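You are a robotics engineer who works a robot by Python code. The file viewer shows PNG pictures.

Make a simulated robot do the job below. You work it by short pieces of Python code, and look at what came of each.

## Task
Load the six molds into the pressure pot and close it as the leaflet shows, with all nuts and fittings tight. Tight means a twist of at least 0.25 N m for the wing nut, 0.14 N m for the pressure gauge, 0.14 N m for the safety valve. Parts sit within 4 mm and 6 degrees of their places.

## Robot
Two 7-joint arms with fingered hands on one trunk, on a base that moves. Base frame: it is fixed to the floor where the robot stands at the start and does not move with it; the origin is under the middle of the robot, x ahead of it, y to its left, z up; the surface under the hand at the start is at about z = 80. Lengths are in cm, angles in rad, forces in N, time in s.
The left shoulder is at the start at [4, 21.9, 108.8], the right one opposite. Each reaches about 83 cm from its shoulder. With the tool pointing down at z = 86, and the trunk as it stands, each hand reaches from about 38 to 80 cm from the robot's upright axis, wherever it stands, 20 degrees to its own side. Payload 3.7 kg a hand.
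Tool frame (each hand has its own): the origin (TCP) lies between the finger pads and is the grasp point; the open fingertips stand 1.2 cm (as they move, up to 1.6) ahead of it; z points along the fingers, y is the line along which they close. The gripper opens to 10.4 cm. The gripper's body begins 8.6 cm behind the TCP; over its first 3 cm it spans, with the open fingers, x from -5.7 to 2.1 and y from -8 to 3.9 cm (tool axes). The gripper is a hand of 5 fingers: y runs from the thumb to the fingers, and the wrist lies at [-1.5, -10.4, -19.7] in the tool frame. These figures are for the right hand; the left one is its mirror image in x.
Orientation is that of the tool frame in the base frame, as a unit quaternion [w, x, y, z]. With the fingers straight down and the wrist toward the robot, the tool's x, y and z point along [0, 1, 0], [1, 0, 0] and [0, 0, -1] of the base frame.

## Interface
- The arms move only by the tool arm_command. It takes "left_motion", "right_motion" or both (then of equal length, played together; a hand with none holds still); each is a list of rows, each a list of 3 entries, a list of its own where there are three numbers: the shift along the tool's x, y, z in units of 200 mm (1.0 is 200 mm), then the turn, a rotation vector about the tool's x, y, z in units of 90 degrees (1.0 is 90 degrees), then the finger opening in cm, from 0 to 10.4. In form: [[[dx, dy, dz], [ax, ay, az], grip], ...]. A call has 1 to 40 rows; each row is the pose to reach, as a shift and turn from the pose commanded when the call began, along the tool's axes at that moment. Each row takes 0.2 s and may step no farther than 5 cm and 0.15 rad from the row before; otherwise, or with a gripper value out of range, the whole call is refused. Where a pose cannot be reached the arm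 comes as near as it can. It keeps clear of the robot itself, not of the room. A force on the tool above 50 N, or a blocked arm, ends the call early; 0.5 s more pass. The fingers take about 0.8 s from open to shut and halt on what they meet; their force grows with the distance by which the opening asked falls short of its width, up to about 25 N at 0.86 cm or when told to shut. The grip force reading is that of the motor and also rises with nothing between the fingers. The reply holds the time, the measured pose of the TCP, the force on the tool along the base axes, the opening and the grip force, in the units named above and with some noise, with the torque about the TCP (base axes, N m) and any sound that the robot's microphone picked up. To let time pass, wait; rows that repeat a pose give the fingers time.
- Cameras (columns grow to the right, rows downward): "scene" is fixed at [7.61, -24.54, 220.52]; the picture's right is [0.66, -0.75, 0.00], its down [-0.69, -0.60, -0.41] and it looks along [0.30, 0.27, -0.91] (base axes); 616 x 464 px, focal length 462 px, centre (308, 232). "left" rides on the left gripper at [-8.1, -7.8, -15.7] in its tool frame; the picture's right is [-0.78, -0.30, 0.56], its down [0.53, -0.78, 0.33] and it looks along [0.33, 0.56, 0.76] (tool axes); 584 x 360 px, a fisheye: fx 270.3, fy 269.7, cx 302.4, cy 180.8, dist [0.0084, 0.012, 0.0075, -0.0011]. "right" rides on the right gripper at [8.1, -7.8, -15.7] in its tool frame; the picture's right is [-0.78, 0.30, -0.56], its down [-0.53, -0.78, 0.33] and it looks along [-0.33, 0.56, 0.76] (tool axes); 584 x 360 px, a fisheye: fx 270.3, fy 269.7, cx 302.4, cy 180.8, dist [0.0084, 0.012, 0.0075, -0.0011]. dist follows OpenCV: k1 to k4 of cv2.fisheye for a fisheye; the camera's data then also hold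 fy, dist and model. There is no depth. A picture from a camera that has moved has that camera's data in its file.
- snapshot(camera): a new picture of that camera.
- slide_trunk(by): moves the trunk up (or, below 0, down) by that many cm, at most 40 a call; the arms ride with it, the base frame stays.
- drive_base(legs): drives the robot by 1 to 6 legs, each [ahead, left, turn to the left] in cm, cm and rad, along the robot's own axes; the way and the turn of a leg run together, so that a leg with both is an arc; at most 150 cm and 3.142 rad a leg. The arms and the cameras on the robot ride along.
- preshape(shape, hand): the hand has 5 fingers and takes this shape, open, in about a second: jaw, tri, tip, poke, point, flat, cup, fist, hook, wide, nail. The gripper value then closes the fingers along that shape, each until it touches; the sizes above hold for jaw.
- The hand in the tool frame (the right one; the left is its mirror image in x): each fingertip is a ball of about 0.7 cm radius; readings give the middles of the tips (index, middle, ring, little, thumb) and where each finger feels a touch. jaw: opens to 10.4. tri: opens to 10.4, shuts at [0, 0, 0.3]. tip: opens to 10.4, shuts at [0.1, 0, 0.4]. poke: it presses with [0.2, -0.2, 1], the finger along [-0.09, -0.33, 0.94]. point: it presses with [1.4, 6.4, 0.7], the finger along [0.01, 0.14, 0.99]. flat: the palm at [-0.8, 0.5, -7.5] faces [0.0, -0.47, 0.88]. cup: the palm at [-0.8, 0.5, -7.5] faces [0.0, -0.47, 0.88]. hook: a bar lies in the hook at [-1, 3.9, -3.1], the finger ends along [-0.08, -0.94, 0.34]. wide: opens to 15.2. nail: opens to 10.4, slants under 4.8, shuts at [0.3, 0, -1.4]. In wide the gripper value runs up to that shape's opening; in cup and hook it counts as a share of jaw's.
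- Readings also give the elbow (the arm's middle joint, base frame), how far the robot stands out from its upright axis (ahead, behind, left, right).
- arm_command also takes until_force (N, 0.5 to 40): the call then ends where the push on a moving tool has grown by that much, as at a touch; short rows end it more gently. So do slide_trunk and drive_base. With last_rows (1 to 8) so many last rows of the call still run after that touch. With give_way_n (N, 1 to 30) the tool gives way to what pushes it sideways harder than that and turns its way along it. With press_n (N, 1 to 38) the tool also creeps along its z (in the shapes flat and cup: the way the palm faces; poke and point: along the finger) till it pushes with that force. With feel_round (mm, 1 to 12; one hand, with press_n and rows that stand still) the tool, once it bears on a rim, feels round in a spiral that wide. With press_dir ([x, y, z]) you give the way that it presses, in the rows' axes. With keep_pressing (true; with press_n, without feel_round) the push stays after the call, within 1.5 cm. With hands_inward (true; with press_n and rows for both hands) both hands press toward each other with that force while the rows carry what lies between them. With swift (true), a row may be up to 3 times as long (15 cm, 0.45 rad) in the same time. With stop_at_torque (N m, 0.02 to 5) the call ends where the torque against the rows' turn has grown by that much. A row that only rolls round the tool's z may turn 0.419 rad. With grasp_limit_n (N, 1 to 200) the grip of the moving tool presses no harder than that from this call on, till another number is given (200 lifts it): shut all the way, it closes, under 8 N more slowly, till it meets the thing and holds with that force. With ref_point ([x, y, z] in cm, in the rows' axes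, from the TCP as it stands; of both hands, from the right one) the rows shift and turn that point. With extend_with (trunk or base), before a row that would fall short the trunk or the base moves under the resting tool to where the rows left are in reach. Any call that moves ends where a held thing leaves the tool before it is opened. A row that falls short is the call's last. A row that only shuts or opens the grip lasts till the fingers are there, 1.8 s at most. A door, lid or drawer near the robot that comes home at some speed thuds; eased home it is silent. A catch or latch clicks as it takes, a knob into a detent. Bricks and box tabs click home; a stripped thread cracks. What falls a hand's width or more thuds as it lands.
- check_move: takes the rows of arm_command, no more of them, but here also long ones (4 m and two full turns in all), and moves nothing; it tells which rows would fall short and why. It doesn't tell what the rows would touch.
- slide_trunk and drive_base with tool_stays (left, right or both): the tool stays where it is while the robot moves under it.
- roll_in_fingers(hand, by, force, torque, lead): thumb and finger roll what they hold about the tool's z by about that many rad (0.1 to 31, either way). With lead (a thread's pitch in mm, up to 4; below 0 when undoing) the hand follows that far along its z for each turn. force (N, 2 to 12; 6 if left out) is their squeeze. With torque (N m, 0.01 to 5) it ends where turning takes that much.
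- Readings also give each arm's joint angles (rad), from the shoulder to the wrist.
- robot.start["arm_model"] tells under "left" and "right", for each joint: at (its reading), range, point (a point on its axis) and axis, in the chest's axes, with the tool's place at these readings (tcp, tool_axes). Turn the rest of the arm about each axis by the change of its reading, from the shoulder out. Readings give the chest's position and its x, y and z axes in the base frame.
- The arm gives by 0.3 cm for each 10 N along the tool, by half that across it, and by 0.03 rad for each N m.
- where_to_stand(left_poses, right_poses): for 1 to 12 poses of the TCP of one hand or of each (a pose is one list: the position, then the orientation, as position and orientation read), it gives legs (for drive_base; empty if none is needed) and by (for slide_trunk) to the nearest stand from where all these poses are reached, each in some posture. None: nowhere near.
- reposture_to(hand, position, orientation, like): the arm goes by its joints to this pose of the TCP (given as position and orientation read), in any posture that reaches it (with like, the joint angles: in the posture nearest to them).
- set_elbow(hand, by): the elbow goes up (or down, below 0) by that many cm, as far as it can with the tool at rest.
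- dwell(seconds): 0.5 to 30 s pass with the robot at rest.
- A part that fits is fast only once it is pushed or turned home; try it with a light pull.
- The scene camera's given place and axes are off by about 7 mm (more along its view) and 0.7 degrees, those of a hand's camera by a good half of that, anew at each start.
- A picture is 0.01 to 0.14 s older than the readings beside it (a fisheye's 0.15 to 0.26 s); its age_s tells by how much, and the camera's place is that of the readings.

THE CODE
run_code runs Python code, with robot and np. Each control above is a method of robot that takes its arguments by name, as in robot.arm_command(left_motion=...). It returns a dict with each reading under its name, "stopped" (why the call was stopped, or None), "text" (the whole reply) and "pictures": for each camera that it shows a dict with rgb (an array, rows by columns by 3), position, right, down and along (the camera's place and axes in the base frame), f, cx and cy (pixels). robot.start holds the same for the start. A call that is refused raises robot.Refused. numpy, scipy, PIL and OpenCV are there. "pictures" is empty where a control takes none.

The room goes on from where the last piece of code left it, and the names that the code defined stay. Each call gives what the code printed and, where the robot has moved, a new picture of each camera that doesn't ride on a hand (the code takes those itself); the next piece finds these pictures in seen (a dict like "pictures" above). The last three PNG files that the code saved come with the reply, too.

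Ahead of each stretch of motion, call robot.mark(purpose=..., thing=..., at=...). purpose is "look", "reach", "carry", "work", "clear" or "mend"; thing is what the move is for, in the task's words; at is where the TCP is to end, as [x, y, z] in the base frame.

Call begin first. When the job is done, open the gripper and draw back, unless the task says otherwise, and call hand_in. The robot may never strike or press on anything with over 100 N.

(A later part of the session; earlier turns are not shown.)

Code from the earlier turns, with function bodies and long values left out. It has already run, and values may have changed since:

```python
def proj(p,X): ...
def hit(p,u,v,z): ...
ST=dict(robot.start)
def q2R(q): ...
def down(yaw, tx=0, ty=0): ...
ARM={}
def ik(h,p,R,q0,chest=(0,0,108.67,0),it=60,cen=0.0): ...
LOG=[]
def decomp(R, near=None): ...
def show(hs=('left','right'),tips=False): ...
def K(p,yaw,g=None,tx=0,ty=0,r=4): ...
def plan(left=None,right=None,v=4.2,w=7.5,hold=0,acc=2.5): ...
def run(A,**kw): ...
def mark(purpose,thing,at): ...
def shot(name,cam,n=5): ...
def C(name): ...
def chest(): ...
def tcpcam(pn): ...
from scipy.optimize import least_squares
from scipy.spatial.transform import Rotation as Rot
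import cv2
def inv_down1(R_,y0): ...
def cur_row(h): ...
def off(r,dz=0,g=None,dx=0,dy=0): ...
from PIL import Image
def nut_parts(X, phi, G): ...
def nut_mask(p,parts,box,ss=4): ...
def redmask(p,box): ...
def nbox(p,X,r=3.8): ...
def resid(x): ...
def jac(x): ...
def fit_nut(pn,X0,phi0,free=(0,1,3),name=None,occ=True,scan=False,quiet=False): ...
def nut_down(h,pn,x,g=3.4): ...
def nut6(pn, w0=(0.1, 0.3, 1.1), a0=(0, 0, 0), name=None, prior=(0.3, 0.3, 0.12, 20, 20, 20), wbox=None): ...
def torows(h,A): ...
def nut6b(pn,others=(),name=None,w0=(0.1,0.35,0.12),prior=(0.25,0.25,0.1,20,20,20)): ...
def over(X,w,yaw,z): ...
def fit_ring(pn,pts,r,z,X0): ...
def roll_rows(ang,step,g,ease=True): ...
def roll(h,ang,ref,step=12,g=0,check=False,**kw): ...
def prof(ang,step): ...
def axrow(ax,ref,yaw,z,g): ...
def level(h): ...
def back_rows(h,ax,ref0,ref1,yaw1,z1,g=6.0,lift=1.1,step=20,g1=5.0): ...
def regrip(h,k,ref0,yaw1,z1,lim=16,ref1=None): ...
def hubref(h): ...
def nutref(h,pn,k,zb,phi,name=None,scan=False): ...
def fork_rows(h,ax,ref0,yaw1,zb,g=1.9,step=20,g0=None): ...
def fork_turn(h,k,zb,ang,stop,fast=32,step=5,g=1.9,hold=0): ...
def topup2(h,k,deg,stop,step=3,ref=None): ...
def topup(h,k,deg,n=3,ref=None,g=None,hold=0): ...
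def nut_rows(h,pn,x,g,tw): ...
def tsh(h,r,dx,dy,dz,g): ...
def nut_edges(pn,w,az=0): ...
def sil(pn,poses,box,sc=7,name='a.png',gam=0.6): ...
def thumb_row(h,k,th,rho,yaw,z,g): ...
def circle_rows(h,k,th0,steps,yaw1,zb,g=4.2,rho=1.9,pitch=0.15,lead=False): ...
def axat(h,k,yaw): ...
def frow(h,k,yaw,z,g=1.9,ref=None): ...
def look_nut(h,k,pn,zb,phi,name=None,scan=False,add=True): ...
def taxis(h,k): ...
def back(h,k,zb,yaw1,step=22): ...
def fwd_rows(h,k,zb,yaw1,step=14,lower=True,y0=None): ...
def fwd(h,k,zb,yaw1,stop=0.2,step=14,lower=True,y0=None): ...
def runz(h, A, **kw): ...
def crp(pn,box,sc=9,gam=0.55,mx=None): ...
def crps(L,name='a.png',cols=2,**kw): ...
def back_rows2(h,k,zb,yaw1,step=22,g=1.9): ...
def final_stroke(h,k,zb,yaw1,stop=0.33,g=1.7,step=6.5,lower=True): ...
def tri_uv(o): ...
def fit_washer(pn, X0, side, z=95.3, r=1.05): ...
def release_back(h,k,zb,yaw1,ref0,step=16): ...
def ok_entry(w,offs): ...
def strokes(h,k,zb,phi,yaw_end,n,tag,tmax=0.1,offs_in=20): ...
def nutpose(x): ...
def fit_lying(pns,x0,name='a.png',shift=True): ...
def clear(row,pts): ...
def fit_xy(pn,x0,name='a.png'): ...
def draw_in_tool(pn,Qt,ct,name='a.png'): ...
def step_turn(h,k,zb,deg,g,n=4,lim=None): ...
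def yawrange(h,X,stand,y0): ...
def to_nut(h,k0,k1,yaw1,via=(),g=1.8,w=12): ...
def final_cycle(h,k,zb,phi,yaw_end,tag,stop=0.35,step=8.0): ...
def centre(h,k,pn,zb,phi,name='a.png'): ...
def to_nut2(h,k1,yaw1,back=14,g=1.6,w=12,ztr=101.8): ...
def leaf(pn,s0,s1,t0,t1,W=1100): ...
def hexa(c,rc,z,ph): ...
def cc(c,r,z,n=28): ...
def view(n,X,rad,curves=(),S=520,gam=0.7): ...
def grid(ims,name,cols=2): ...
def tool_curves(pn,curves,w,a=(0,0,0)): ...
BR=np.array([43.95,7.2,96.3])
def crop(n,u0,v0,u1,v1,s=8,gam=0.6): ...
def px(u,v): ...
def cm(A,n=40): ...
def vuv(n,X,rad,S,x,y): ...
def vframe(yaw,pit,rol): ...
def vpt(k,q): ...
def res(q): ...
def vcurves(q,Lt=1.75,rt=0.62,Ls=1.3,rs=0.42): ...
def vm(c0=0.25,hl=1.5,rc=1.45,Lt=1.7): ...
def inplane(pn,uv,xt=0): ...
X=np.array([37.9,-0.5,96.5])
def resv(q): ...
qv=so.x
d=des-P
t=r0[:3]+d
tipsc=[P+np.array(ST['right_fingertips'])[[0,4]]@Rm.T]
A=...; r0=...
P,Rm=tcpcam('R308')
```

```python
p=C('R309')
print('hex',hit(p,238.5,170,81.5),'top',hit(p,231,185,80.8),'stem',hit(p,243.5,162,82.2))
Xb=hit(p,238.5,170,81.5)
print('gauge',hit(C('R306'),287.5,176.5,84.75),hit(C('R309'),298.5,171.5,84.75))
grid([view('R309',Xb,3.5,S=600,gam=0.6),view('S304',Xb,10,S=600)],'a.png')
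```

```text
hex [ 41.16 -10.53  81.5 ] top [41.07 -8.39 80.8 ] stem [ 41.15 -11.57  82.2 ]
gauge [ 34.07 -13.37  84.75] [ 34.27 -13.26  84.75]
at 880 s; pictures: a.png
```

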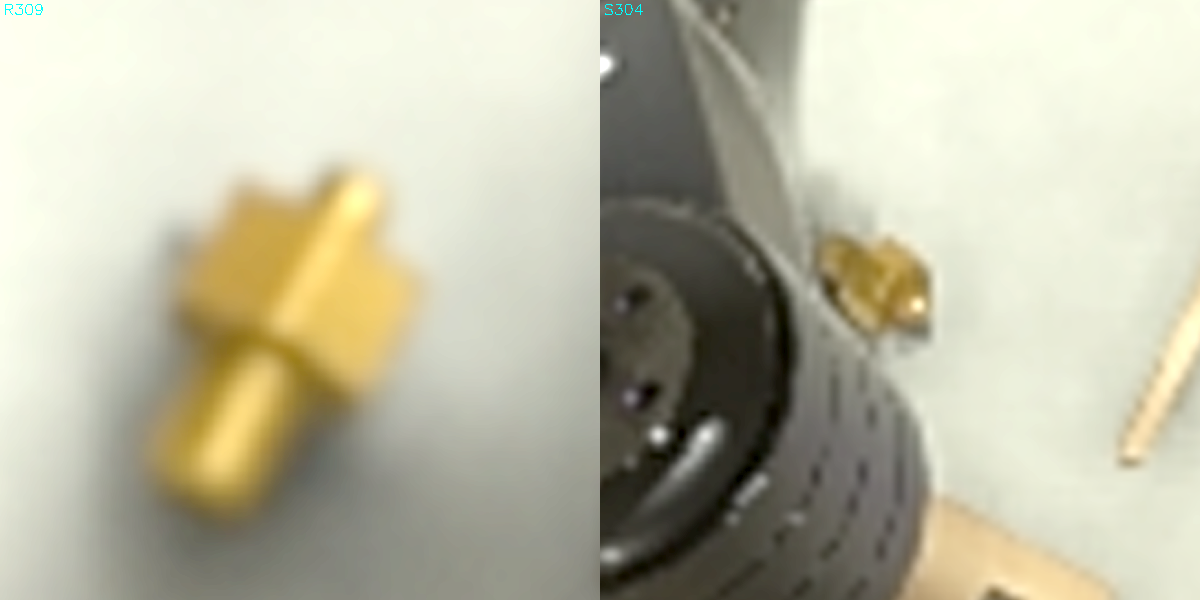

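```python
def portfit(n,X0,rad=2.0):
    p=C(n); S=200; a=np.linspace(-rad,rad,S); gx,gy=np.meshgrid(X0[0]+a,X0[1]+a); uv=proj(p,np.c_[gx.ravel(),gy.ravel(),0*gx.ravel()+X0[2]])
    return cv2.remap(p['rgb'],uv[:,0].reshape(S,S).astype(np.float32),uv[:,1].reshape(S,S).astype(np.float32),cv2.INTER_CUBIC)
ims=[]
for n in ('R305','R306','R307','R309'):
    im=cv2.resize(portfit(n,BR),(400,400),interpolation=cv2.INTER_CUBIC); cv2.circle(im,(200,200),110,(255,0,255),1); cv2.circle(im,(200,200),50,(255,0,255),1); ims.append(im); print(n,tcpcam(n)[0])
for n in ('R305','R306','R307','R309'):
    im=cv2.resize(portfit(n,np.array([47.3,1.9,97.3])),(400,400),interpolation=cv2.INTER_CUBIC); cv2.circle(im,(200,200),40,(255,0,255),1); ims.append(im)
grid(ims,'a.png',4)
for i,l in enumerate(LOG):
    for h in ('left','right'):
        if l.get(h+'_touch') and i<66 and i%3==0: print(i,h[0],l[h+'_shape'],l[h+'_gripper_force'],l[h+'_grip_width'],l[h+'_touch'],np.array(l[h+'_fingertips'])[[0,1,4]].tolist(),l[h+'_contact_force'])
```

```text
R305 [ 41.6   -2.88 103.5 ]
R306 [37.89 -0.38 99.73]
R307 [37.84 -0.79 96.75]
R309 [37.84 -0.59 96.73]
3 l tri 17.8 2.67 [[-0.64, 1.39, 0.4], [0.83, 1.61, 0.47], None, None, [0.08, -1.8, 0.31]] [[-0.88, 1.79, 0.43], [0.91, 2.14, 0.38], [0.0, -2.31, 0.28]] [0.7, 0.4, -0.6]
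6 l tri 25.1 2.33 [[-0.67, 1.54, 0.4], [0.8, 1.68, 0.26], None, None, [0.06, -1.73, 0.3]] [[-0.86, 1.77, 0.54], [0.94, 2.1, 0.37], [-0.05, -2.04, 0.26]] [0.6, 0.5, 1.0]
12 l tri 13.8 4.33 [[-0.85, 2.18, 0.45], [0.58, 2.19, 0.4], None, None, [-0.01, -2.5, 0.29]] [[-0.93, 2.69, 0.45], [0.77, 2.82, 0.3], [0.04, -3.08, 0.27]] [0.5, -0.7, 0.5]
18 l tri 14.0 4.17 [[-0.74, 2.18, 0.45], [0.82, 2.17, 0.41], None, None, [0.04, -2.67, 0.31]] [[-0.91, 2.73, 0.39], [0.79, 2.73, 0.34], [0.02, -3.08, 0.33]] [0.6, -0.6, 0.8]
27 r tri 13.6 4.23 [[0.75, 2.36, 0.46], [-0.68, 2.25, 0.47], None, None, [0.1, -2.57, 0.27]] [[0.86, 2.86, 0.42], [-0.83, 2.68, 0.33], [0.0, -3.0, 0.32]] [-0.1, -0.1, 1.5]
33 r tri 24.7 1.43 [[0.54, 0.94, 0.41], [-0.87, 1.06, 0.27], None, None, [-0.27, -0.97, 0.17]] [[0.84, 1.28, 0.29], [-0.94, 1.52, 0.3], [-0.01, -1.52, 0.26]] [-0.5, -0.3, -1.2]
36 r tri 25.6 1.39 [[0.59, 0.87, 0.28], [-0.95, 1.15, 0.35], None, None, [-0.11, -1.03, 0.17]] [[0.76, 1.29, 0.23], [-0.94, 1.52, 0.3], [-0.03, -1.55, 0.15]] [0.5, 0.5, -2.4]
45 r tri 13.9 4.16 [[0.84, 2.43, 0.44], [-0.77, 2.46, 0.43], None, None, [0.02, -2.37, 0.3]] [[0.97, 2.76, 0.47], [-0.85, 2.83, 0.45], [0.05, -2.94, 0.31]] [0.9, 0.0, -0.4]
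51 r tri 14.0 4.23 [[0.82, 2.29, 0.31], [-0.61, 2.28, 0.48], None, None, [0.0, -2.53, 0.36]] [[0.94, 2.83, 0.4], [-0.91, 2.76, 0.41], [0.0, -2.93, 0.25]] [-0.1, 0.8, 0.6]
54 r tri 13.9 4.19 [[0.67, 2.31, 0.39], [-0.67, 2.34, 0.42], None, None, [-0.04, -2.56, 0.28]] [[0.86, 2.66, 0.39], [-0.8, 2.71, 0.39], [0.0, -2.93, 0.25]] [1.5, 1.1, 0.6]
60 r tri 14.0 4.11 [[0.82, 2.45, 0.4], [-0.68, 2.25, 0.31], None, None, [0.02, -2.5, 0.23]] [[0.86, 2.79, 0.41], [-0.97, 2.74, 0.46], [-0.04, -2.91, 0.34]] [0.3, 0.3, -1.4]
at 880 s; pictures: a.png
```

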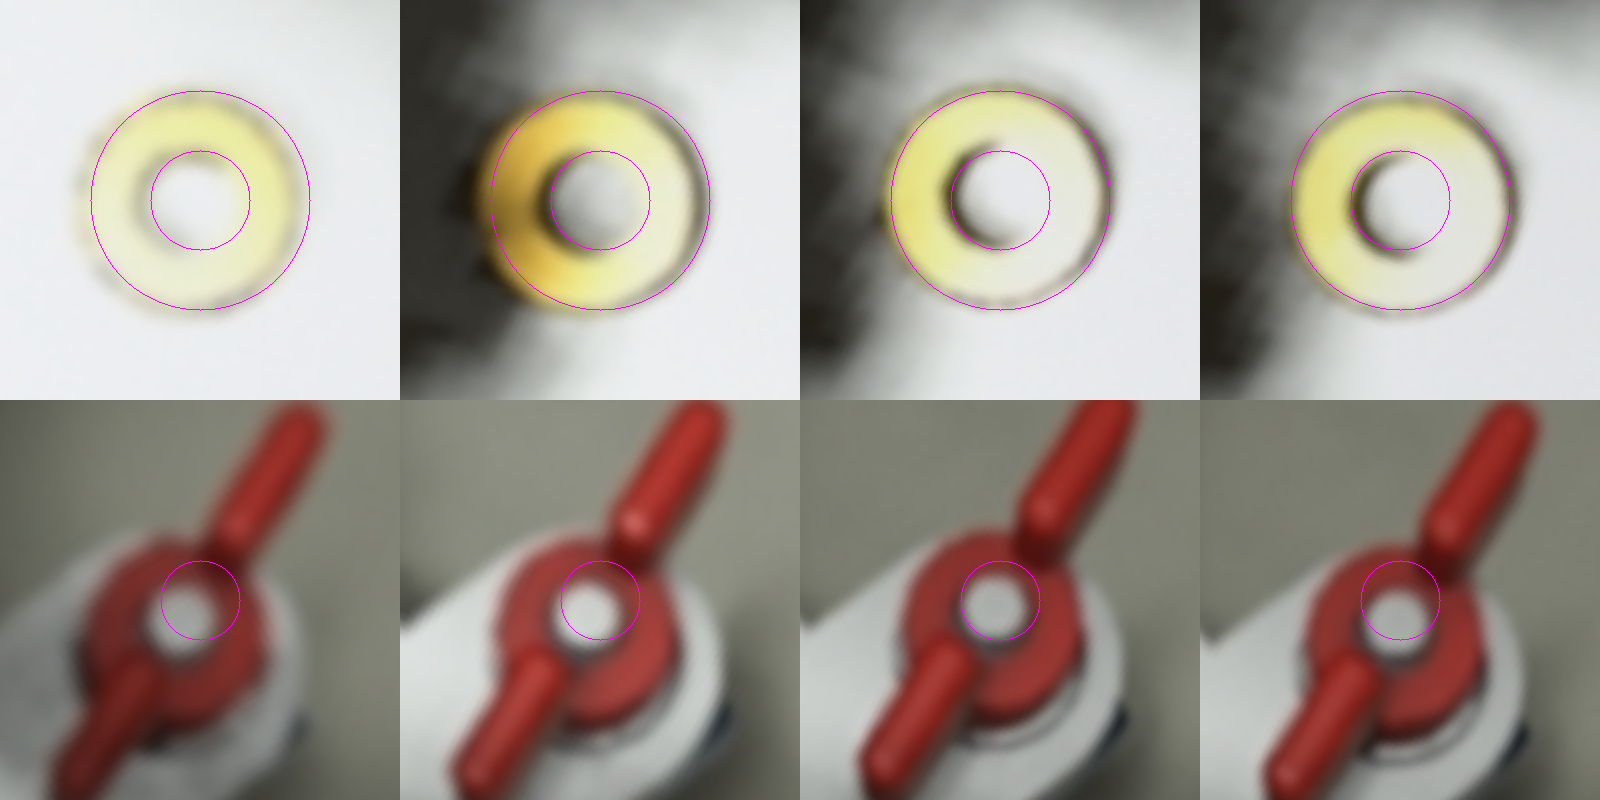

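```python
for i in list(range(228,250))+list(range(118,140)):
    l=LOG[i]
    for h in ('left','right'):
        pr=LOG[i-1]
        if np.linalg.norm(np.array(l[h+'_position'])-pr[h+'_position'])>0.5 or abs(l[h+'_grip_width']-pr[h+'_grip_width'])>0.3 or l[h+'_shape']!=pr[h+'_shape']:
            print(i,l['clock'],h[0],l[h+'_shape'],l[h+'_position'],np.round(decomp(q2R(l[h+'_orientation']))),'w',l[h+'_grip_width'],'gf',l[h+'_gripper_force'],'F',l[h+'_contact_force'],[t for t in (l.get(h+'_touch') or []) if t])
```

```text
228 679.7 r tri [29.09, -1.0, 99.22] [-73.  -0.  -0.] w 1.88 gf 0.0 F [-0.9, -0.2, -0.3] []
229 683.7 l tri [31.09, 51.94, 100.73] [35. -0.  1.] w 0.33 gf 8.7 F [0.5, -0.1, -0.1] [[-0.73, 0.44, 0.33], [-0.07, 0.07, 0.21]]
229 683.7 r tri [28.27, -1.15, 97.26] [107.   0.   1.] w 1.88 gf 0.1 F [-2.2, 1.3, 0.6] [[-1.21, 1.38, 0.54], [0.4, -1.62, 0.28]]
230 684.7 l tri [31.09, 51.91, 100.76] [35. -0.  1.] w 0.01 gf 6.7 F [0.6, 0.3, 0.0] []
232 689.5 r tri [28.69, -1.17, 99.82] [123.   0.   0.] w 2.48 gf 0.0 F [0.3, -0.7, -0.3] []
233 690.5 l tip [31.05, 51.9, 100.78] [35. -0.  1.] w 9.28 gf 0.0 F [0.5, -0.3, 0.0] []
234 694.2 l tip [31.84, 49.68, 84.39] [ 40.  -0. -41.] w 6.34 gf 0.1 F [-0.7, -0.1, 0.4] []
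234 694.2 r tri [38.2, -11.95, 101.99] [-80.  -0.  -0.] w 1.81 gf 0.0 F [-0.1, 0.3, 0.1] []
235 696.7 l tip [31.83, 49.89, 81.25] [ 43.  -0. -42.] w 5.84 gf 0.1 F [0.2, -0.3, 0.5] [[0.5, -3.99, 1.26]]
236 698.3 l tip [31.84, 49.92, 81.29] [ 43.  -0. -42.] w 4.16 gf 6.5 F [-0.9, 0.2, 0.8] [[0.06, 2.16, 0.43], [0.15, -2.45, 0.31]]
237 699.5 l tip [31.86, 49.86, 85.35] [ 43.  -0. -42.] w 4.08 gf 7.1 F [-0.3, -0.7, -0.4] [[-0.04, 2.2, 0.47], [0.02, -2.45, 0.31]]
238 703.0 l tip [34.95, 55.37, 82.64] [43. -0. 52.] w 4.09 gf 7.2 F [0.8, -0.3, -1.0] [[0.02, 2.2, 0.38], [-0.03, -2.35, 0.34]]
239 705.2 l tip [35.08, 55.42, 81.66] [43. -0. 52.] w 4.06 gf 7.3 F [0.0, -0.6, 2.3] [[0.03, 2.24, 0.43], [0.0, -2.41, 0.27]]
240 708.0 l tip [34.94, 55.53, 84.77] [43. -0. 52.] w 6.96 gf 0.0 F [0.1, -0.4, -0.9] []
241 710.9 l tip [34.75, 55.54, 85.28] [132.  -0.   0.] w 8.13 gf 0.1 F [-1.1, -0.2, 0.4] []
242 711.8 l tri [34.77, 55.53, 85.29] [132.  -0.   0.] w 9.38 gf 0.0 F [-0.2, -0.5, 0.1] []
243 714.9 l tri [35.09, 55.09, 81.17] [132.  -0.   0.] w 2.68 gf 0.0 F [0.5, -0.4, 2.6] [[-1.22, 2.16, 1.16], [-0.38, -2.51, 1.23]]
244 715.8 l tri [35.08, 55.18, 81.37] [132.  -0.   0.] w 0.93 gf 10.0 F [-1.4, 1.8, 3.0] [[-0.7, 1.26, 0.99], [0.66, 0.75, 0.34], [0.04, -1.05, 0.38]]
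245 717.0 l tri [35.12, 55.12, 84.56] [132.  -0.   0.] w 0.97 gf 8.2 F [-0.9, -0.3, -0.2] [[-0.67, 0.78, 0.43], [0.49, 0.72, 0.32], [-0.09, -0.91, 0.27]]
246 720.9 l tri [42.61, 21.93, 99.07] [128.   0.   0.] w 0.86 gf 7.7 F [-0.6, 0.7, 0.3] [[-0.84, 0.82, 0.49], [0.4, 0.78, 0.39], [-0.17, -0.75, 0.37]]
247 721.6 l tri [42.97, 21.98, 98.23] [128.   0.   0.] w 0.86 gf 7.7 F [-0.1, -0.6, 0.1] [[-0.76, 0.8, 0.56], [0.56, 0.86, 0.34], [-0.22, -0.8, 0.27]]
248 726.1 l tri [42.76, 21.65, 96.87] [128.  -0.  -0.] w 0.99 gf 10.2 F [-0.9, -1.4, 0.8] [[-0.74, 0.81, 0.55], [0.48, 0.76, 0.35], [-0.19, -0.76, 0.28]]
118 297.9 l tri [36.62, 10.27, 102.63] [25. -4. -3.] w 3.84 gf 0.1 F [0.9, 0.4, 0.4] []
119 298.8 l nail [36.61, 10.25, 102.59] [25. -4. -2.] w 9.59 gf 0.0 F [-0.6, 0.6, 0.1] []
120 304.0 l nail [17.6, 35.76, 83.69] [-90.   0.  -0.] w 2.99 gf 0.0 F [-0.3, 0.1, -0.4] []
121 306.0 l nail [17.88, 35.63, 80.2] [-90.   0.  -0.] w 2.99 gf 0.2 F [-0.8, 0.8, 0.5] []
124 309.9 l nail [17.9, 35.68, 79.67] [-90.   0.   0.] w 0.01 gf 4.8 F [-0.1, 0.0, -1.2] []
125 311.5 l nail [17.91, 35.5, 83.25] [-90.   0.   0.] w 0.01 gf 5.3 F [-0.1, -0.4, 0.0] []
126 313.0 l nail [17.94, 35.58, 79.98] [-90.   0.   0.] w 2.93 gf 0.0 F [0.0, -0.3, -0.6] []
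127 315.1 l nail [17.82, 35.57, 79.49] [-90.   0.   0.] w 3.01 gf 0.0 F [-0.5, -1.1, 0.9] [[-0.58, 1.85, -0.56]]
129 317.1 l nail [17.86, 35.54, 79.34] [-90.  -0.  -0.] w 1.69 gf 4.1 F [-0.3, -0.8, 6.3] [[-0.47, 0.97, -0.64], [-0.22, -1.32, -0.64]]
130 318.8 l nail [17.94, 35.66, 82.79] [-90.  -0.  -0.] w 1.53 gf 4.9 F [-0.1, 0.7, 0.4] [[-0.18, 1.03, -0.71], [-0.36, -1.23, -0.74]]
131 322.2 l nail [25.29, 16.73, 97.28] [-88.   0.   0.] w 1.5 gf 4.9 F [0.9, -0.4, -0.6] [[-0.18, 1.01, -0.72], [-0.26, -1.2, -0.78]]
132 323.0 l nail [25.15, 16.66, 96.68] [-88.   0.   0.] w 1.5 gf 5.1 F [-0.6, -0.9, -0.5] [[-0.16, 0.97, -0.73], [-0.29, -1.2, -0.64]]
133 324.7 l nail [25.08, 16.71, 95.94] [-88.   0.   0.] w 1.57 gf 4.9 F [0.6, -1.6, 0.2] [[-0.23, 0.97, -0.62], [-0.15, -1.19, -0.7]]
134 327.0 l nail [25.08, 16.62, 99.88] [-88.   0.   0.] w 3.15 gf 0.0 F [0.1, -0.7, -0.1] []
135 328.5 l nail [26.09, 18.5, 96.92] [-88.   0.   0.] w 3.15 gf 0.0 F [0.1, 0.1, 0.4] []
136 330.0 l nail [26.03, 18.47, 95.51] [-88.   0.   0.] w 3.15 gf 0.1 F [-0.3, 0.8, 0.3] []
137 331.8 l nail [30.01, 23.9, 103.09] [-110.   -0.   -0.] w 3.15 gf 0.1 F [0.4, 0.2, 0.6] []
138 334.1 l nail [40.73, 21.91, 102.88] [-90.   0.   0.] w 3.15 gf 0.0 F [-0.4, 0.0, 0.1] []
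138 334.1 r tri [65.84, -11.72, 104.03] [44.  0. -0.] w 4.95 gf 0.1 F [-0.3, -1.0, -0.7] []
139 335.0 r nail [65.84, -11.7, 104.04] [44.  0. -0.] w 9.32 gf 0.0 F [-0.1, -0.1, 0.4] []
at 880 s; pictures: none, as the robot has not moved
```

```python
p=C('R306'); p9=C('R309')
print('rail1',hit(p,245,130.5,81),hit(p,18,48,81),'rail2',hit(p,255,87,81),hit(p,42,8,81))
print('block',[hit(p9,*uv,81.3).round(1) for uv in [(268.5,194),(299.5,203),(280,126),(306,136)]])
print('dowels',[hit(p9,*uv,80.5).round(1) for uv in [(284,107.5),(303,116),(290,72),(308,80)]])
print('edge',hit(p9,346,120,80.15),hit(p9,343,10,80.15))
```

```text
rail1 [ 42.1  -19.29  81.  ] [ 81.32 -10.63  81.  ] rail2 [ 44.28 -28.97  81.  ] [ 85.61 -19.4   81.  ]
block [array([35.9, -9.8, 81.3]), array([ 31. , -11.1,  81.3]), array([ 38.4, -21.4,  81.3]), array([ 33.6, -22.8,  81.3])]
dowels [array([ 38.9, -26.2,  80.5]), array([ 35.1, -27.3,  80.5]), array([ 41. , -35.5,  80.5]), array([ 37. , -36.9,  80.5])]
edge [ 25.92 -34.43  80.15] [ 36.33 -82.06  80.15]
at 880 s; pictures: none, as the robot has not moved
```

```python
def hand_sph(shape,g):
    a=g/2+0.7; k=(a-1.9)
    S=[(0.1,a,0.35,.7),(0.5,3.0+0.75*k,-1.2,.8),(0.9,4.2+0.45*k,-3.3,.95),(1.1,3.7+0.2*k,-5.4,1),(1.3,3.0,-7.5,1.2),
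       (-2.7,3.0,-3.2,1),(-4.4,2.2,-4.5,.9),(-1,3,-7.5,1.2),(-2.9,2.6,-7.8,1.2),(-4.6,1.8,-8.2,1.2),(-4.2,0,-5.2,.9),
       (0,-a,0.3,.7),(0,-3-0.7*k,-1.7,.9),(0,-3.5-0.4*k,-3.3,.9),(0,-3.9-0.1*k,-4.8,1.3),(0,-4.3,-8.5,2.3),
       (-3.4,-2,-10.5,2.4),(0,-1,-10.5,2.4),(-3.3,-5,-12.5,2.4),(-0.2,-5,-12.5,2.4),(-1.5,-7.2,-15,4),(-1.5,-10.4,-19.7,5),(8.1,-7.8,-15.7,2.3),(4.5,-9.5,-18,1.5)]
    if shape=='tip': S+=[(-0.8,3.2,-2.3,1)]
    else: S[0]=(0.87,a,0.4,.7); S[1]=(0.95,3.0+0.75*k,-1.2,.8); S+=[(-0.87,a,0.4,.7),(-0.9,3.0+0.75*k,-1.2,.8),(-0.9,4.2+0.45*k,-3.3,.95)]
    return np.array(S)
def segd(P,a,b):
    a=np.array(a,float);b=np.array(b,float); t=np.clip((P-a)@(b-a)/((b-a)@(b-a)),0,1); return np.linalg.norm(P-a-t[:,None]*(b-a),axis=1)
def cyld(P,c,r,z0,z1):
    dr=np.linalg.norm(P[:,:2]-c,axis=1)-r; dz=np.maximum(z0-P[:,2],P[:,2]-z1); return np.where((dr>0)&(dz>0),np.hypot(dr,dz),np.maximum(dr,dz))
NUTS={'FL':(42.7,21.9,25),'FR':(47.2,2.0,122),'NL':(24.95,16.6,173),'NR':(28.8,-0.85,138)}
def envd(P,gauge=True):
    D={'pot':cyld(P,(36.5,9.9),11.3,80,95),'lid':cyld(P,(36.5,9.9),12.2,92.5,95.2),'bench':P[:,2]-80.15,
       'rail1':segd(P,(42.1,-19.3,80.65),(81.3,-10.6,80.65))-0.65,'rail2':segd(P,(44.3,-29,80.65),(85.6,-19.4,80.65))-0.65,
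       'handle':segd(P,(37.6,6.2,98.7),(35.6,14.9,98.7))-1.15,'vent':cyld(P,(30.6,8.8),0.5,95,98)}
    e1=np.array([0.977,0.21]); e2=np.array([-0.21,0.977]); d=P[:,:2]-[34.7,-16.3]; q_=np.c_[np.abs(d@e1)-2.6,np.abs(d@e2)-6.0,P[:,2]-81.35]; D['block']=np.linalg.norm(np.maximum(q_,0),axis=1)+np.minimum(q_.max(1),0)
    if gauge: D['gauge']=cyld(P,(34.17,-13.4),2.25,81,84.8)
    for k,(x,y,a) in NUTS.items():
        w=2.0*np.array([np.cos(np.radians(a)),np.sin(np.radians(a))]); D[k]=np.minimum(cyld(P,(x,y),1.6,91.5,96.6),segd(P,(x-w[0],y-w[1],97.1),(x+w[0],y+w[1],97.1))-0.5)
    return D
def clearance(p,R,shape,g,skip=(0,11,24),gauge=True):
    S=hand_sph(shape,g); P=p+S[:,:3]@R.T; best=(99,'',0)
    for k,d in envd(P,gauge).items():
        d=d-S[:,3]
        if k=='bench': d=d+np.where(S[:,2]>-4.6,0.8,0)     # fingers may come nearer to the bench
        i=d.argmin()
        if d[i]<best[0]: best=(round(d[i],2),k,int(i))
    return best
def udir(az,el): return np.array([np.cos(np.radians(el))*np.cos(np.radians(az)),np.cos(np.radians(el))*np.sin(np.radians(az)),np.sin(np.radians(el))])
def RA(u,deg): return Rot.from_rotvec(np.array(u)*np.radians(deg)).as_matrix()
q0r=np.array(ST['right_joint angles']); CH=chest()
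def reach(p,R,q7=None):
    best=None
    for s in ([q0r[6]] if q7 is None else q7):
        q_=q0r.copy(); q_[6]=s; q_,ep,er=ik('right',p,R,q_,CH)
        m=ARM['right']; mg=np.minimum(q_-m['lo'],m['hi']-q_).min()
        if ep<0.2 and er<0.01 and (best is None or mg>best[0]): best=(round(mg,2),q_.round(2))
    return best
V0=np.array([41.15,-10.45,81.78]); u0=udir(91,-24); PIN=np.array([0.05,-0.05,0.35])
for yaw in (1,-179):
  for lean in (-10,0,10,15,20,25,30):
    out=[]
    for gam in (-20,-10,0,10,20):
        R_=RA(u0,gam)@down(yaw,0,-lean if yaw==1 else lean); p_=V0-R_@PIN; out.append((gam,clearance(p_,R_,'tip',4.2)))
    print(yaw,lean,out)
```

```text
1 -10 [(-20, (np.float64(-0.72), 'gauge', 14)), (-10, (np.float64(0.17), 'gauge', 13)), (0, (np.float64(0.82), 'gauge', 13)), (10, (np.float64(1.29), 'bench', 0)), (20, (np.float64(0.85), 'bench', 0))]
1 0 [(-20, (np.float64(-0.5), 'gauge', 14)), (-10, (np.float64(-1.5), 'NR', 22)), (0, (np.float64(0.28), 'NR', 22)), (10, (np.float64(1.28), 'bench', 0)), (20, (np.float64(0.84), 'bench', 0))]
1 10 [(-20, (np.float64(-2.65), 'NR', 22)), (-10, (np.float64(-2.37), 'NR', 22)), (0, (np.float64(-1.31), 'lid', 22)), (10, (np.float64(-0.33), 'lid', 22)), (20, (np.float64(0.14), 'lid', 22))]
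1 15 [(-20, (np.float64(-2.64), 'NR', 22)), (-10, (np.float64(-3.38), 'lid', 22)), (0, (np.float64(-2.3), 'lid', 22)), (10, (np.float64(-1.31), 'lid', 22)), (20, (np.float64(-0.82), 'lid', 22))]
1 20 [(-20, (np.float64(-1.51), 'NR', 22)), (-10, (np.float64(-3.45), 'pot', 22)), (0, (np.float64(-3.39), 'lid', 22)), (10, (np.float64(-2.39), 'lid', 22)), (20, (np.float64(-1.88), 'lid', 22))]
1 25 [(-20, (np.float64(-2.1), 'pot', 22)), (-10, (np.float64(-4.32), 'pot', 22)), (0, (np.float64(-4.38), 'pot', 22)), (10, (np.float64(-3.57), 'lid', 22)), (20, (np.float64(-3.03), 'lid', 22))]
1 30 [(-20, (np.float64(-2.93), 'pot', 22)), (-10, (np.float64(-5.09), 'pot', 22)), (0, (np.float64(-5.65), 'pot', 22)), (10, (np.float64(-4.63), 'pot', 22)), (20, (np.float64(-4.06), 'pot', 22))]
-179 -10 [(-20, (np.float64(-1.3), 'gauge', 2)), (-10, (np.float64(-0.96), 'gauge', 2)), (0, (np.float64(-0.3), 'gauge', 2)), (10, (np.float64(0.62), 'gauge', 2)), (20, (np.float64(0.92), 'bench', 11))]
-179 0 [(-20, (np.float64(-1.14), 'gauge', 2)), (-10, (np.float64(-0.68), 'gauge', 2)), (0, (np.float64(0.1), 'gauge', 2)), (10, (np.float64(1.05), 'gauge', 2)), (20, (np.float64(0.92), 'bench', 11))]
-179 10 [(-20, (np.float64(-0.77), 'gauge', 2)), (-10, (np.float64(-0.26), 'gauge', 2)), (0, (np.float64(0.53), 'gauge', 2)), (10, (np.float64(1.33), 'bench', 11)), (20, (np.float64(0.91), 'bench', 11))]
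-179 15 [(-20, (np.float64(-0.54), 'gauge', 2)), (-10, (np.float64(-0.01), 'gauge', 2)), (0, (np.float64(0.68), 'FR', 21)), (10, (np.float64(1.33), 'bench', 11)), (20, (np.float64(0.9), 'bench', 11))]
-179 20 [(-20, (np.float64(-1.31), 'lid', 18)), (-10, (np.float64(-0.79), 'FR', 21)), (0, (np.float64(-0.64), 'FR', 21)), (10, (np.float64(1.16), 'pot', 9)), (20, (np.float64(0.9), 'bench', 11))]
-179 25 [(-20, (np.float64(-2.39), 'lid', 20)), (-10, (np.float64(-1.89), 'FR', 21)), (0, (np.float64(-1.66), 'FR', 21)), (10, (np.float64(0.42), 'FR', 18)), (20, (np.float64(0.89), 'bench', 11))]
-179 30 [(-20, (np.float64(-3.49), 'lid', 20)), (-10, (np.float64(-2.85), 'FR', 21)), (0, (np.float64(-2.16), 'FR', 20)), (10, (np.float64(-0.41), 'FR', 20)), (20, (np.float64(0.68), 'pot', 9))]
at 880 s; pictures: none, as the robot has not moved
```

```python
Q7=[-2,0,1.2,2.5]
for lean,gam in ((20,10),(20,13),(15,10),(23,15)):
    Rp=RA(u0,gam)@down(-179,0,lean); pp=V0-Rp@PIN; print(lean,gam,clearance(pp,Rp,'tip',4.2),reach(pp,Rp,Q7),pp)
Rp=RA(u0,12)@down(-179,0,20); ut=Rp.T@u0; print('axis in tool',ut)
def frame_axis(u,ref):
    y=ref-u*(ref@u); y/=np.linalg.norm(y); return y
def release_R(az,el,g1):
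    u=udir(az,el); yh=np.array([-np.sin(np.radians(az)),np.cos(np.radians(az)),0])   # tool y, horizontal
    R_=Rot.align_vectors([u,yh],[ut,[0,1,0]])[0].as_matrix(); return RA(u,g1)@R_
def coax_R(az,el,rho):
    u=udir(az,el); yh=np.array([-np.sin(np.radians(az)),np.cos(np.radians(az)),0]); z=-u
    return RA(u,rho)@np.c_[np.cross(yh,z),yh,z]
res_=[]
for x in (42,45,48,51):
  for y in (-15.5,-13,-10,-24):
    for az in range(0,360,30):
        V1=np.array([x,y,81.75]); b1=[]
        for g1 in (-15,0,15):
            R1=release_R(az,44,g1); p1=V1-R1@PIN; c=clearance(p1,R1,'tip',4.2)
            if c[0]>1.0: b1.append((c[0],g1,p1,R1))
        if not b1: continue
        b1=[(c,g1,reach(p1,R1,Q7)) for c,g1,p1,R1 in b1]; b1=[b for b in b1 if b[2] and b[2][0]>0.1]
        if not b1: continue
        b2=[]
        for rho in range(0,360,30):
            R2=coax_R(az,46,rho); p2=V1+udir(az,46)*(1.55+0.35); c=clearance(p2,R2,'tri',2.6)
            if c[0]>1.0:
                rr=reach(p2,R2,Q7)
                if rr and rr[0]>0.1: b2.append((rho,float(c[0]),float(rr[0]),float(rr[1][6])))
        if b2: print(x,y,az,'rel',[(b[1],float(b[0]),float(b[2][0]),float(b[2][1][6])) for b in b1],'regrasp',b2)
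```

```text
20 10 (np.float64(1.16), 'pot', 9) (np.float64(0.13), array([ 1.52,  0.29, -2.43,  0.69, -0.93,  1.88,  0.38])) [ 41.16 -10.28  82.09]
20 13 (np.float64(1.19), 'bench', 11) (np.float64(0.05), array([ 1.47,  0.23, -2.5 ,  0.54, -0.87,  1.95,  0.3 ])) [ 41.18 -10.28  82.09]
15 10 (np.float64(1.33), 'bench', 11) (np.float64(0.13), array([ 1.53,  0.32, -2.43,  0.7 , -0.89,  1.86,  0.32])) [ 41.16 -10.31  82.11]
23 15 (np.float64(1.09), 'pot', 9) None [ 41.19 -10.27  82.08]
axis in tool [-1.    0.    0.07]
42 -10 30 rel [(-15, 1.13, 0.66, 0.38)] regrasp [(300, 1.27, 0.54, 2.39)]
42 -24 0 rel [(15, 1.25, 0.58, 0.05)] regrasp [(210, 1.38, 0.31, -2.1), (240, 1.27, 0.39, -2.58)]
42 -24 210 rel [(0, 1.17, 0.2, -1.76)] regrasp [(90, 1.46, 0.52, 0.58), (120, 1.65, 0.56, 0.48), (150, 1.82, 0.56, 0.28), (180, 1.31, 0.53, 0.02), (210, 1.48, 0.49, -0.18), (240, 1.27, 0.43, -0.3), (270, 1.39, 0.37, -0.35), (300, 1.27, 0.32, -0.38), (330, 1.56, 0.27, -0.4)]
42 -24 240 rel [(-15, 1.13, 0.22, -1.99)] regrasp [(0, 1.63, 0.5, 2.24), (30, 2.16, 0.47, 1.48), (60, 1.65, 0.5, 1.2), (210, 1.56, 0.23, -0.79), (240, 1.27, 0.43, -0.89), (270, 1.39, 0.38, -1.06), (300, 1.27, 0.36, -1.27), (330, 1.48, 0.3, -1.65)]
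42 -24 270 rel [(-15, 1.13, 0.18, -2.11)] regrasp [(0, 1.31, 0.71, 2.29), (30, 2.16, 0.22, 1.77), (240, 1.27, 0.43, -1.45)]
45 -13 0 rel [(-15, 1.13, 0.62, 2.27), (0, 1.66, 0.86, 0.42)] regrasp [(210, 1.45, 0.36, -1.99), (240, 1.27, 0.44, -2.39), (300, 1.27, 0.44, 2.54)]
45 -13 60 rel [(0, 1.66, 0.2, -0.23)] regrasp [(270, 1.39, 0.43, 2.57), (300, 1.27, 0.45, 1.87)]
45 -10 0 rel [(-15, 1.13, 0.43, 2.55), (0, 1.3, 0.81, 0.6), (15, 1.26, 0.86, 0.2)] regrasp [(210, 1.56, 0.34, -1.93), (240, 1.27, 0.45, -2.32), (270, 1.39, 0.11, -2.89), (300, 1.27, 0.36, 2.65)]
45 -10 30 rel [(-15, 1.13, 0.74, 0.4), (0, 1.34, 0.77, 0.2), (15, 1.26, 0.55, 0.07)] regrasp [(300, 1.27, 0.46, 2.23)]
45 -10 60 rel [(0, 1.66, 0.35, -0.15)] regrasp [(270, 1.32, 0.37, 2.64), (300, 1.27, 0.46, 1.94)]
45 -10 210 rel [(-15, 1.13, 0.23, -1.93)] regrasp [(150, 2.16, 0.81, 0.41), (180, 1.94, 0.72, 0.32)]
45 -24 30 rel [(0, 1.04, 0.47, -0.08)] regrasp [(150, 1.52, 0.18, -1.68), (180, 2.17, 0.24, -1.83), (210, 1.56, 0.31, -2.29), (270, 1.39, 0.44, 2.56)]
45 -24 240 rel [(-15, 1.13, 0.25, -2.08)] regrasp [(0, 1.3, 0.45, 2.56), (30, 2.15, 0.73, 1.6), (60, 1.65, 0.67, 1.29), (240, 1.27, 0.47, -0.96)]
45 -24 270 rel [(-15, 1.13, 0.21, -2.16)] regrasp [(0, 1.53, 0.66, 2.34)]
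48 -13 0 rel [(-15, 1.13, 0.58, 2.06), (0, 1.13, 0.95, 0.52)] regrasp [(240, 1.09, 0.46, -2.54)]
48 -13 30 rel [(-15, 1.13, 0.78, 0.33), (0, 1.15, 0.8, 0.16)] regrasp [(180, 1.36, 0.26, -1.83), (210, 1.12, 0.35, -2.2), (270, 1.39, 0.23, 2.77)]
48 -13 60 rel [(-15, 1.13, 0.65, -0.12)] regrasp [(270, 1.39, 0.53, 2.46)]
48 -13 210 rel [(0, 1.06, 0.24, -1.89)] regrasp [(90, 1.46, 1.03, 0.78), (120, 1.23, 0.95, 0.54), (150, 1.36, 0.84, 0.44), (180, 2.11, 0.75, 0.26), (210, 1.56, 0.66, 0.09), (240, 1.27, 0.56, -0.02), (270, 1.16, 0.49, -0.05)]
48 -10 0 rel [(-15, 1.13, 0.57, 2.43), (0, 1.44, 0.92, 0.64), (15, 1.11, 0.96, 0.28)] regrasp [(240, 1.27, 0.46, -2.46)]
48 -10 30 rel [(-15, 1.13, 0.81, 0.42), (0, 1.66, 0.83, 0.22), (15, 1.26, 0.43, 0.08)] regrasp [(240, 1.07, 0.29, -2.71)]
48 -10 60 rel [(-15, 1.13, 0.73, -0.03)] regrasp [(270, 1.39, 0.47, 2.53), (300, 1.27, 0.23, 1.7)]
48 -24 240 rel [(0, 1.01, 0.22, -1.92)] regrasp [(30, 1.69, 0.92, 1.74), (60, 1.07, 0.48, 1.4)]
48 -24 270 rel [(-15, 1.13, 0.23, -2.22), (0, 1.66, 0.14, -2.0)] regrasp [(0, 1.16, 0.55, 2.37)]
51 -13 60 rel [(-15, 1.13, 0.53, -0.15)] regrasp [(270, 1.39, 0.56, 2.32)]
51 -10 30 rel [(-15, 1.13, 0.87, 0.43), (0, 1.66, 0.87, 0.23)] regrasp [(210, 1.56, 0.37, -2.31), (240, 1.27, 0.14, -2.86), (270, 1.39, 0.21, 2.61)]
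51 -10 240 rel [(-15, 1.13, 0.29, -2.16)] regrasp [(30, 2.13, 0.72, 2.28), (60, 1.65, 1.12, 1.39), (90, 1.46, 0.7, 1.07), (210, 1.56, 0.28, -0.51), (240, 1.27, 0.6, -0.62), (330, 1.03, 0.5, -0.87)]
at 880 s; pictures: none, as the robot has not moved
```

```python
for lean,gam in ((-6,6),(-8,8),(-5,10),(-10,5)):
    Rp=RA(u0,gam)@down(1,0,-lean); pp=V0-Rp@PIN; print(lean,gam,clearance(pp,Rp,'tip',4.2),reach(pp,Rp,Q7),pp,inv_down1(Rp,0))
ql=np.array(ST['left_joint angles'])
for yw in range(90,-271,-20):
    best=None
    for s in (-2,0,2):
        q_=ql.copy(); q_[6]=s; q_,ep,er=ik('left',np.array([43.85,7.2,99.5]),down(yw),q_,CH); m=ARM['left']; mg=np.minimum(q_-m['lo'],m['hi']-q_).min()
        if ep<0.2 and er<0.01 and (best is None or mg>best[0]): best=(round(mg,2),q_.round(2))
    print(yw,best)
```

```text
-6 6 (np.float64(1.4), 'gauge', 12) (np.float64(0.4), array([ 1.68,  1.23, -2.16,  1.89, -2.16,  0.66, -2.1 ])) [ 41.23 -10.54  82.12] [-1.73  5.49  5.86]
-8 8 (np.float64(1.37), 'bench', 0) (np.float64(0.41), array([ 1.68,  1.23, -2.15,  1.86, -2.06,  0.66, -2.15])) [ 41.24 -10.55  82.11] [-2.77  7.33  7.75]
-5 10 (np.float64(1.28), 'bench', 0) (np.float64(0.41), array([ 1.69,  1.19, -2.15,  1.85, -2.07,  0.73, -2.13])) [ 41.25 -10.53  82.11] [-3.48  9.14  4.63]
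-10 5 (np.float64(1.2), 'gauge', 13) (np.float64(0.4), array([ 1.67,  1.26, -2.16,  1.87, -2.1 ,  0.58, -2.15])) [ 41.22 -10.56  82.11] [-1.43  4.59  9.9 ]
90 None
70 None
50 None
30 (np.float64(0.05), array([ 1.63, -0.35, -1.53,  1.07,  1.  , -1.83,  1.85]))
10 (np.float64(0.18), array([ 1.67, -0.22, -1.57,  1.28,  1.03, -1.63,  1.65]))
-10 (np.float64(0.3), array([ 1.71, -0.1 , -1.61,  1.41,  1.08, -1.4 ,  1.39]))
-30 (np.float64(0.39), array([ 1.73, -0.01, -1.66,  1.46,  1.19, -1.14,  1.07]))
-50 (np.float64(0.45), array([ 1.75,  0.05, -1.69,  1.42,  1.41, -0.93,  0.61]))
-70 (np.float64(0.46), array([ 1.72,  0.06, -1.68,  1.3 ,  1.74, -0.87,  0.01]))
-90 (np.float64(0.41), array([ 1.67,  0.  , -1.62,  1.11,  2.01, -1.01, -0.57]))
-110 (np.float64(0.28), array([ 1.64, -0.12, -1.57,  0.82,  2.18, -1.26, -1.06]))
-130 None
-150 None
-170 None
-190 None
-210 None
-230 None
-250 None
-270 None
at 880 s; pictures: none, as the robot has not moved
```

```python
Rp=RA(u0,7)@down(1,0,8); pp=V0-Rp@PIN; ypt=inv_down1(Rp,0); print(ypt,pp)
mark('mend','safety valve',pp)
hv=pp-Rp[:,2]*3.3
A=plan(right=[K((37.8,-1.5,101.5),-85,2,r=3),K((42,-12,99),-25,4.4,tx=3,ty=8,r=6),K(hv+[0.3,-0.6,4],ypt[0],4.4,ypt[1],ypt[2],r=3),K(hv,ypt[0],4.4,ypt[1],ypt[2])],w=8,hold=2)
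print(len(A['right']),cm(A)[:60]); print([clearance(a[:3],down(*a[3:6]),'tip',a[6]) for a in A['right']])
```

```text
[-2.3   6.41  7.81] [ 41.23 -10.55  82.11]
17 every row is in reach
right fingertips at the last pose, as 
[(np.float64(1.43), 'lid', 0), (np.float64(3.68), 'handle', 12), (np.float64(5.09), 'lid', 11), (np.float64(4.77), 'lid', 11), (np.float64(4.58), 'lid', 11), (np.float64(4.76), 'lid', 11), (np.float64(5.32), 'lid', 11), (np.float64(6.22), 'lid', 11), (np.float64(7.32), 'lid', 11), (np.float64(7.96), 'lid', 11), (np.float64(8.16), 'lid', 11), (np.float64(7.33), 'gauge', 11), (np.float64(4.15), 'gauge', 11), (np.float64(2.53), 'gauge', 11), (np.float64(2.27), 'gauge', 11), (np.float64(2.27), 'gauge', 11), (np.float64(2.27), 'gauge', 11)]
at 880 s; pictures: scene
```

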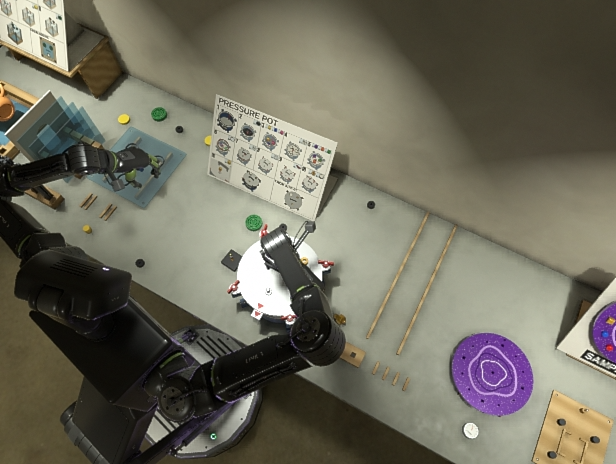

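```python
r=run(A); show('right',True)
shot('R310','right',6)
qb=np.array([*V0,91,24,30,1.5,1.45])
grid([view('R310',V0,4,S=600,gam=0.7),view('R310',V0,4,vcurves(qb,1.8,0.64,0.95,0.4),S=600,gam=0.7)],'a.png'); Image.fromarray(C('R310')['rgb']).resize((1168,720),Image.BICUBIC).save('b.png')
```

```text
t 884.2 stopped: None | base [-5.29, 22.22, 0.003] chest z 115.82
right p [ 41.52 -10.84  85.34] ypt [-2.3  6.4  7.9] cmd-p [ 0.06 -0.17  0.02] F [0.3, 0.6, -0.6] T [0.02, 0.0, -0.02] w 4.3 gf 0.0 q [ 1.78  1.26 -2.16  1.88 -1.98  0.7  -2.23] elb [9.76, -28.7, 116.99]
  tips [[-0.02, 3.0, 0.37], [-0.74, -0.37, -4.7], [-2.56, -0.69, -5.58], [-3.58, -0.84, -6.22], [-0.02, -2.97, 0.31]]
  >> left_mean force: [0.05, -0.13, 0.11]
  >> right_mean force: [-0.03, -0.18, 0.09]
  >> right joints allow a turn about the tool's z of: [5.76, -0.175]
at 884 s; pictures: scene, a.png, b.png
```

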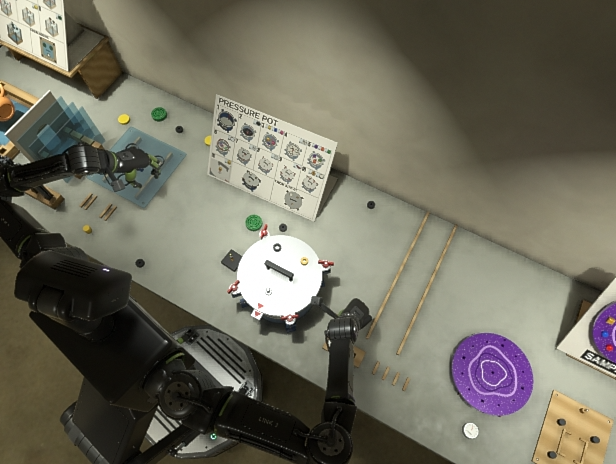

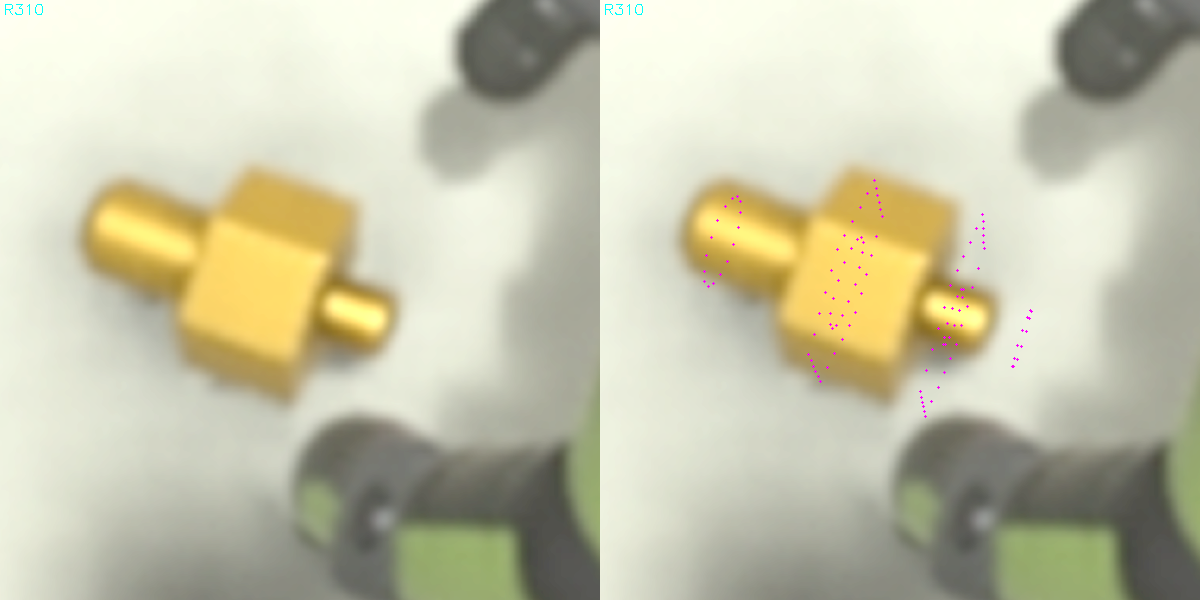

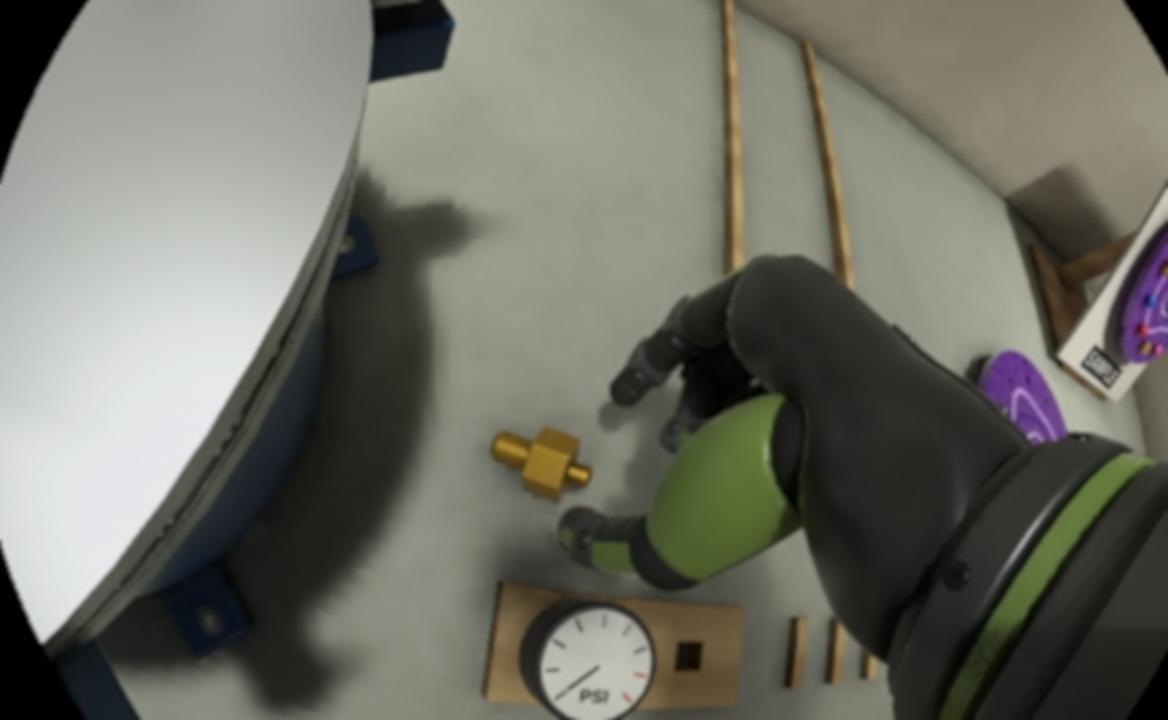

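```python
def vpt2(ang,s,q): return q[:3]+vframe(*q[3:6])@[s*q[6]/2,q[7]*np.cos(np.radians(ang)),q[7]*np.sin(np.radians(ang))]
OB=[('R310',vuv('R310',V0,4,600,*v),a,s) for v,a,s in [((183,360),-60,1),((177,318),0,1),((212,216),60,1),((249,163),120,1),((293,407),-60,-1),((298,360),0,-1),((333,258),60,-1),((361,202),120,-1)]]
OB9=[('R309',vuv('R309',Xb,3.5,600,*v),a,s) for v,a,s in [((357,402),0,1),((278,335),60,1),((175,298),120,1),((425,275),0,-1),((342,215),60,-1),((240,180),120,-1)]]
def resb(q):
    out=[]
    for n,uv,a,s in OB: out+=list(proj(C(n),vpt2(a,s,q))-np.array(uv))
    for n,uv,a,s in OB9: out+=list(0.7*(proj(C(n),vpt2(a,s,q)+np.r_[q[8:10],0])-np.array(uv)))
    out+=list(proj(C('R310'),q[:3]+vframe(*q[3:6])@[q[10],0,0])-np.array(vuv('R310',V0,4,600,92,226)))
    out+=list(proj(C('R310'),q[:3]+vframe(*q[3:6])@[-q[11],0,0])-np.array(vuv('R310',V0,4,600,392,325)))
    return np.r_[out,q[8:10]/0.15,(q[2]-81.75)/0.3]
so=least_squares(resb,[*V0,91,24,30,1.5,1.45,0,0,2.55,1.7]); qb=so.x; print(qb.round(2),np.round(so.fun,1))
grid([view('R310',V0,4,vcurves(qb,qb[10]-qb[6]/2,0.66,qb[11]-qb[6]/2,0.42),S=600,gam=0.7),view('R309',Xb,3.5,[c+np.r_[qb[8:10],0] for c in vcurves(qb,qb[10]-qb[6]/2,0.66,qb[11]-qb[6]/2,0.42)],S=600,gam=0.7)],'a.png')
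print(tcpcam('R310')[0])
```

```text
[41.13 -9.97 81.92 90.49 21.63 40.19  1.59  1.4   0.11 -0.27  2.53  1.68] [-0.2  0.6  0.4  0.3  0.4 -0.2 -0.2  0.3  0.2 -0.6  0.1  0.3  0.2 -0.3  0.   0.2  0.2  0.3 -0.6  0.8 -0.2  0.3  0.2  0.6 -0.2  0.5  0.1  0.   0.2 -0.7 -0.   0.1  0.7
 -1.8  0.6]
[ 41.58 -10.86  85.23]
at 884 s; pictures: a.png
```

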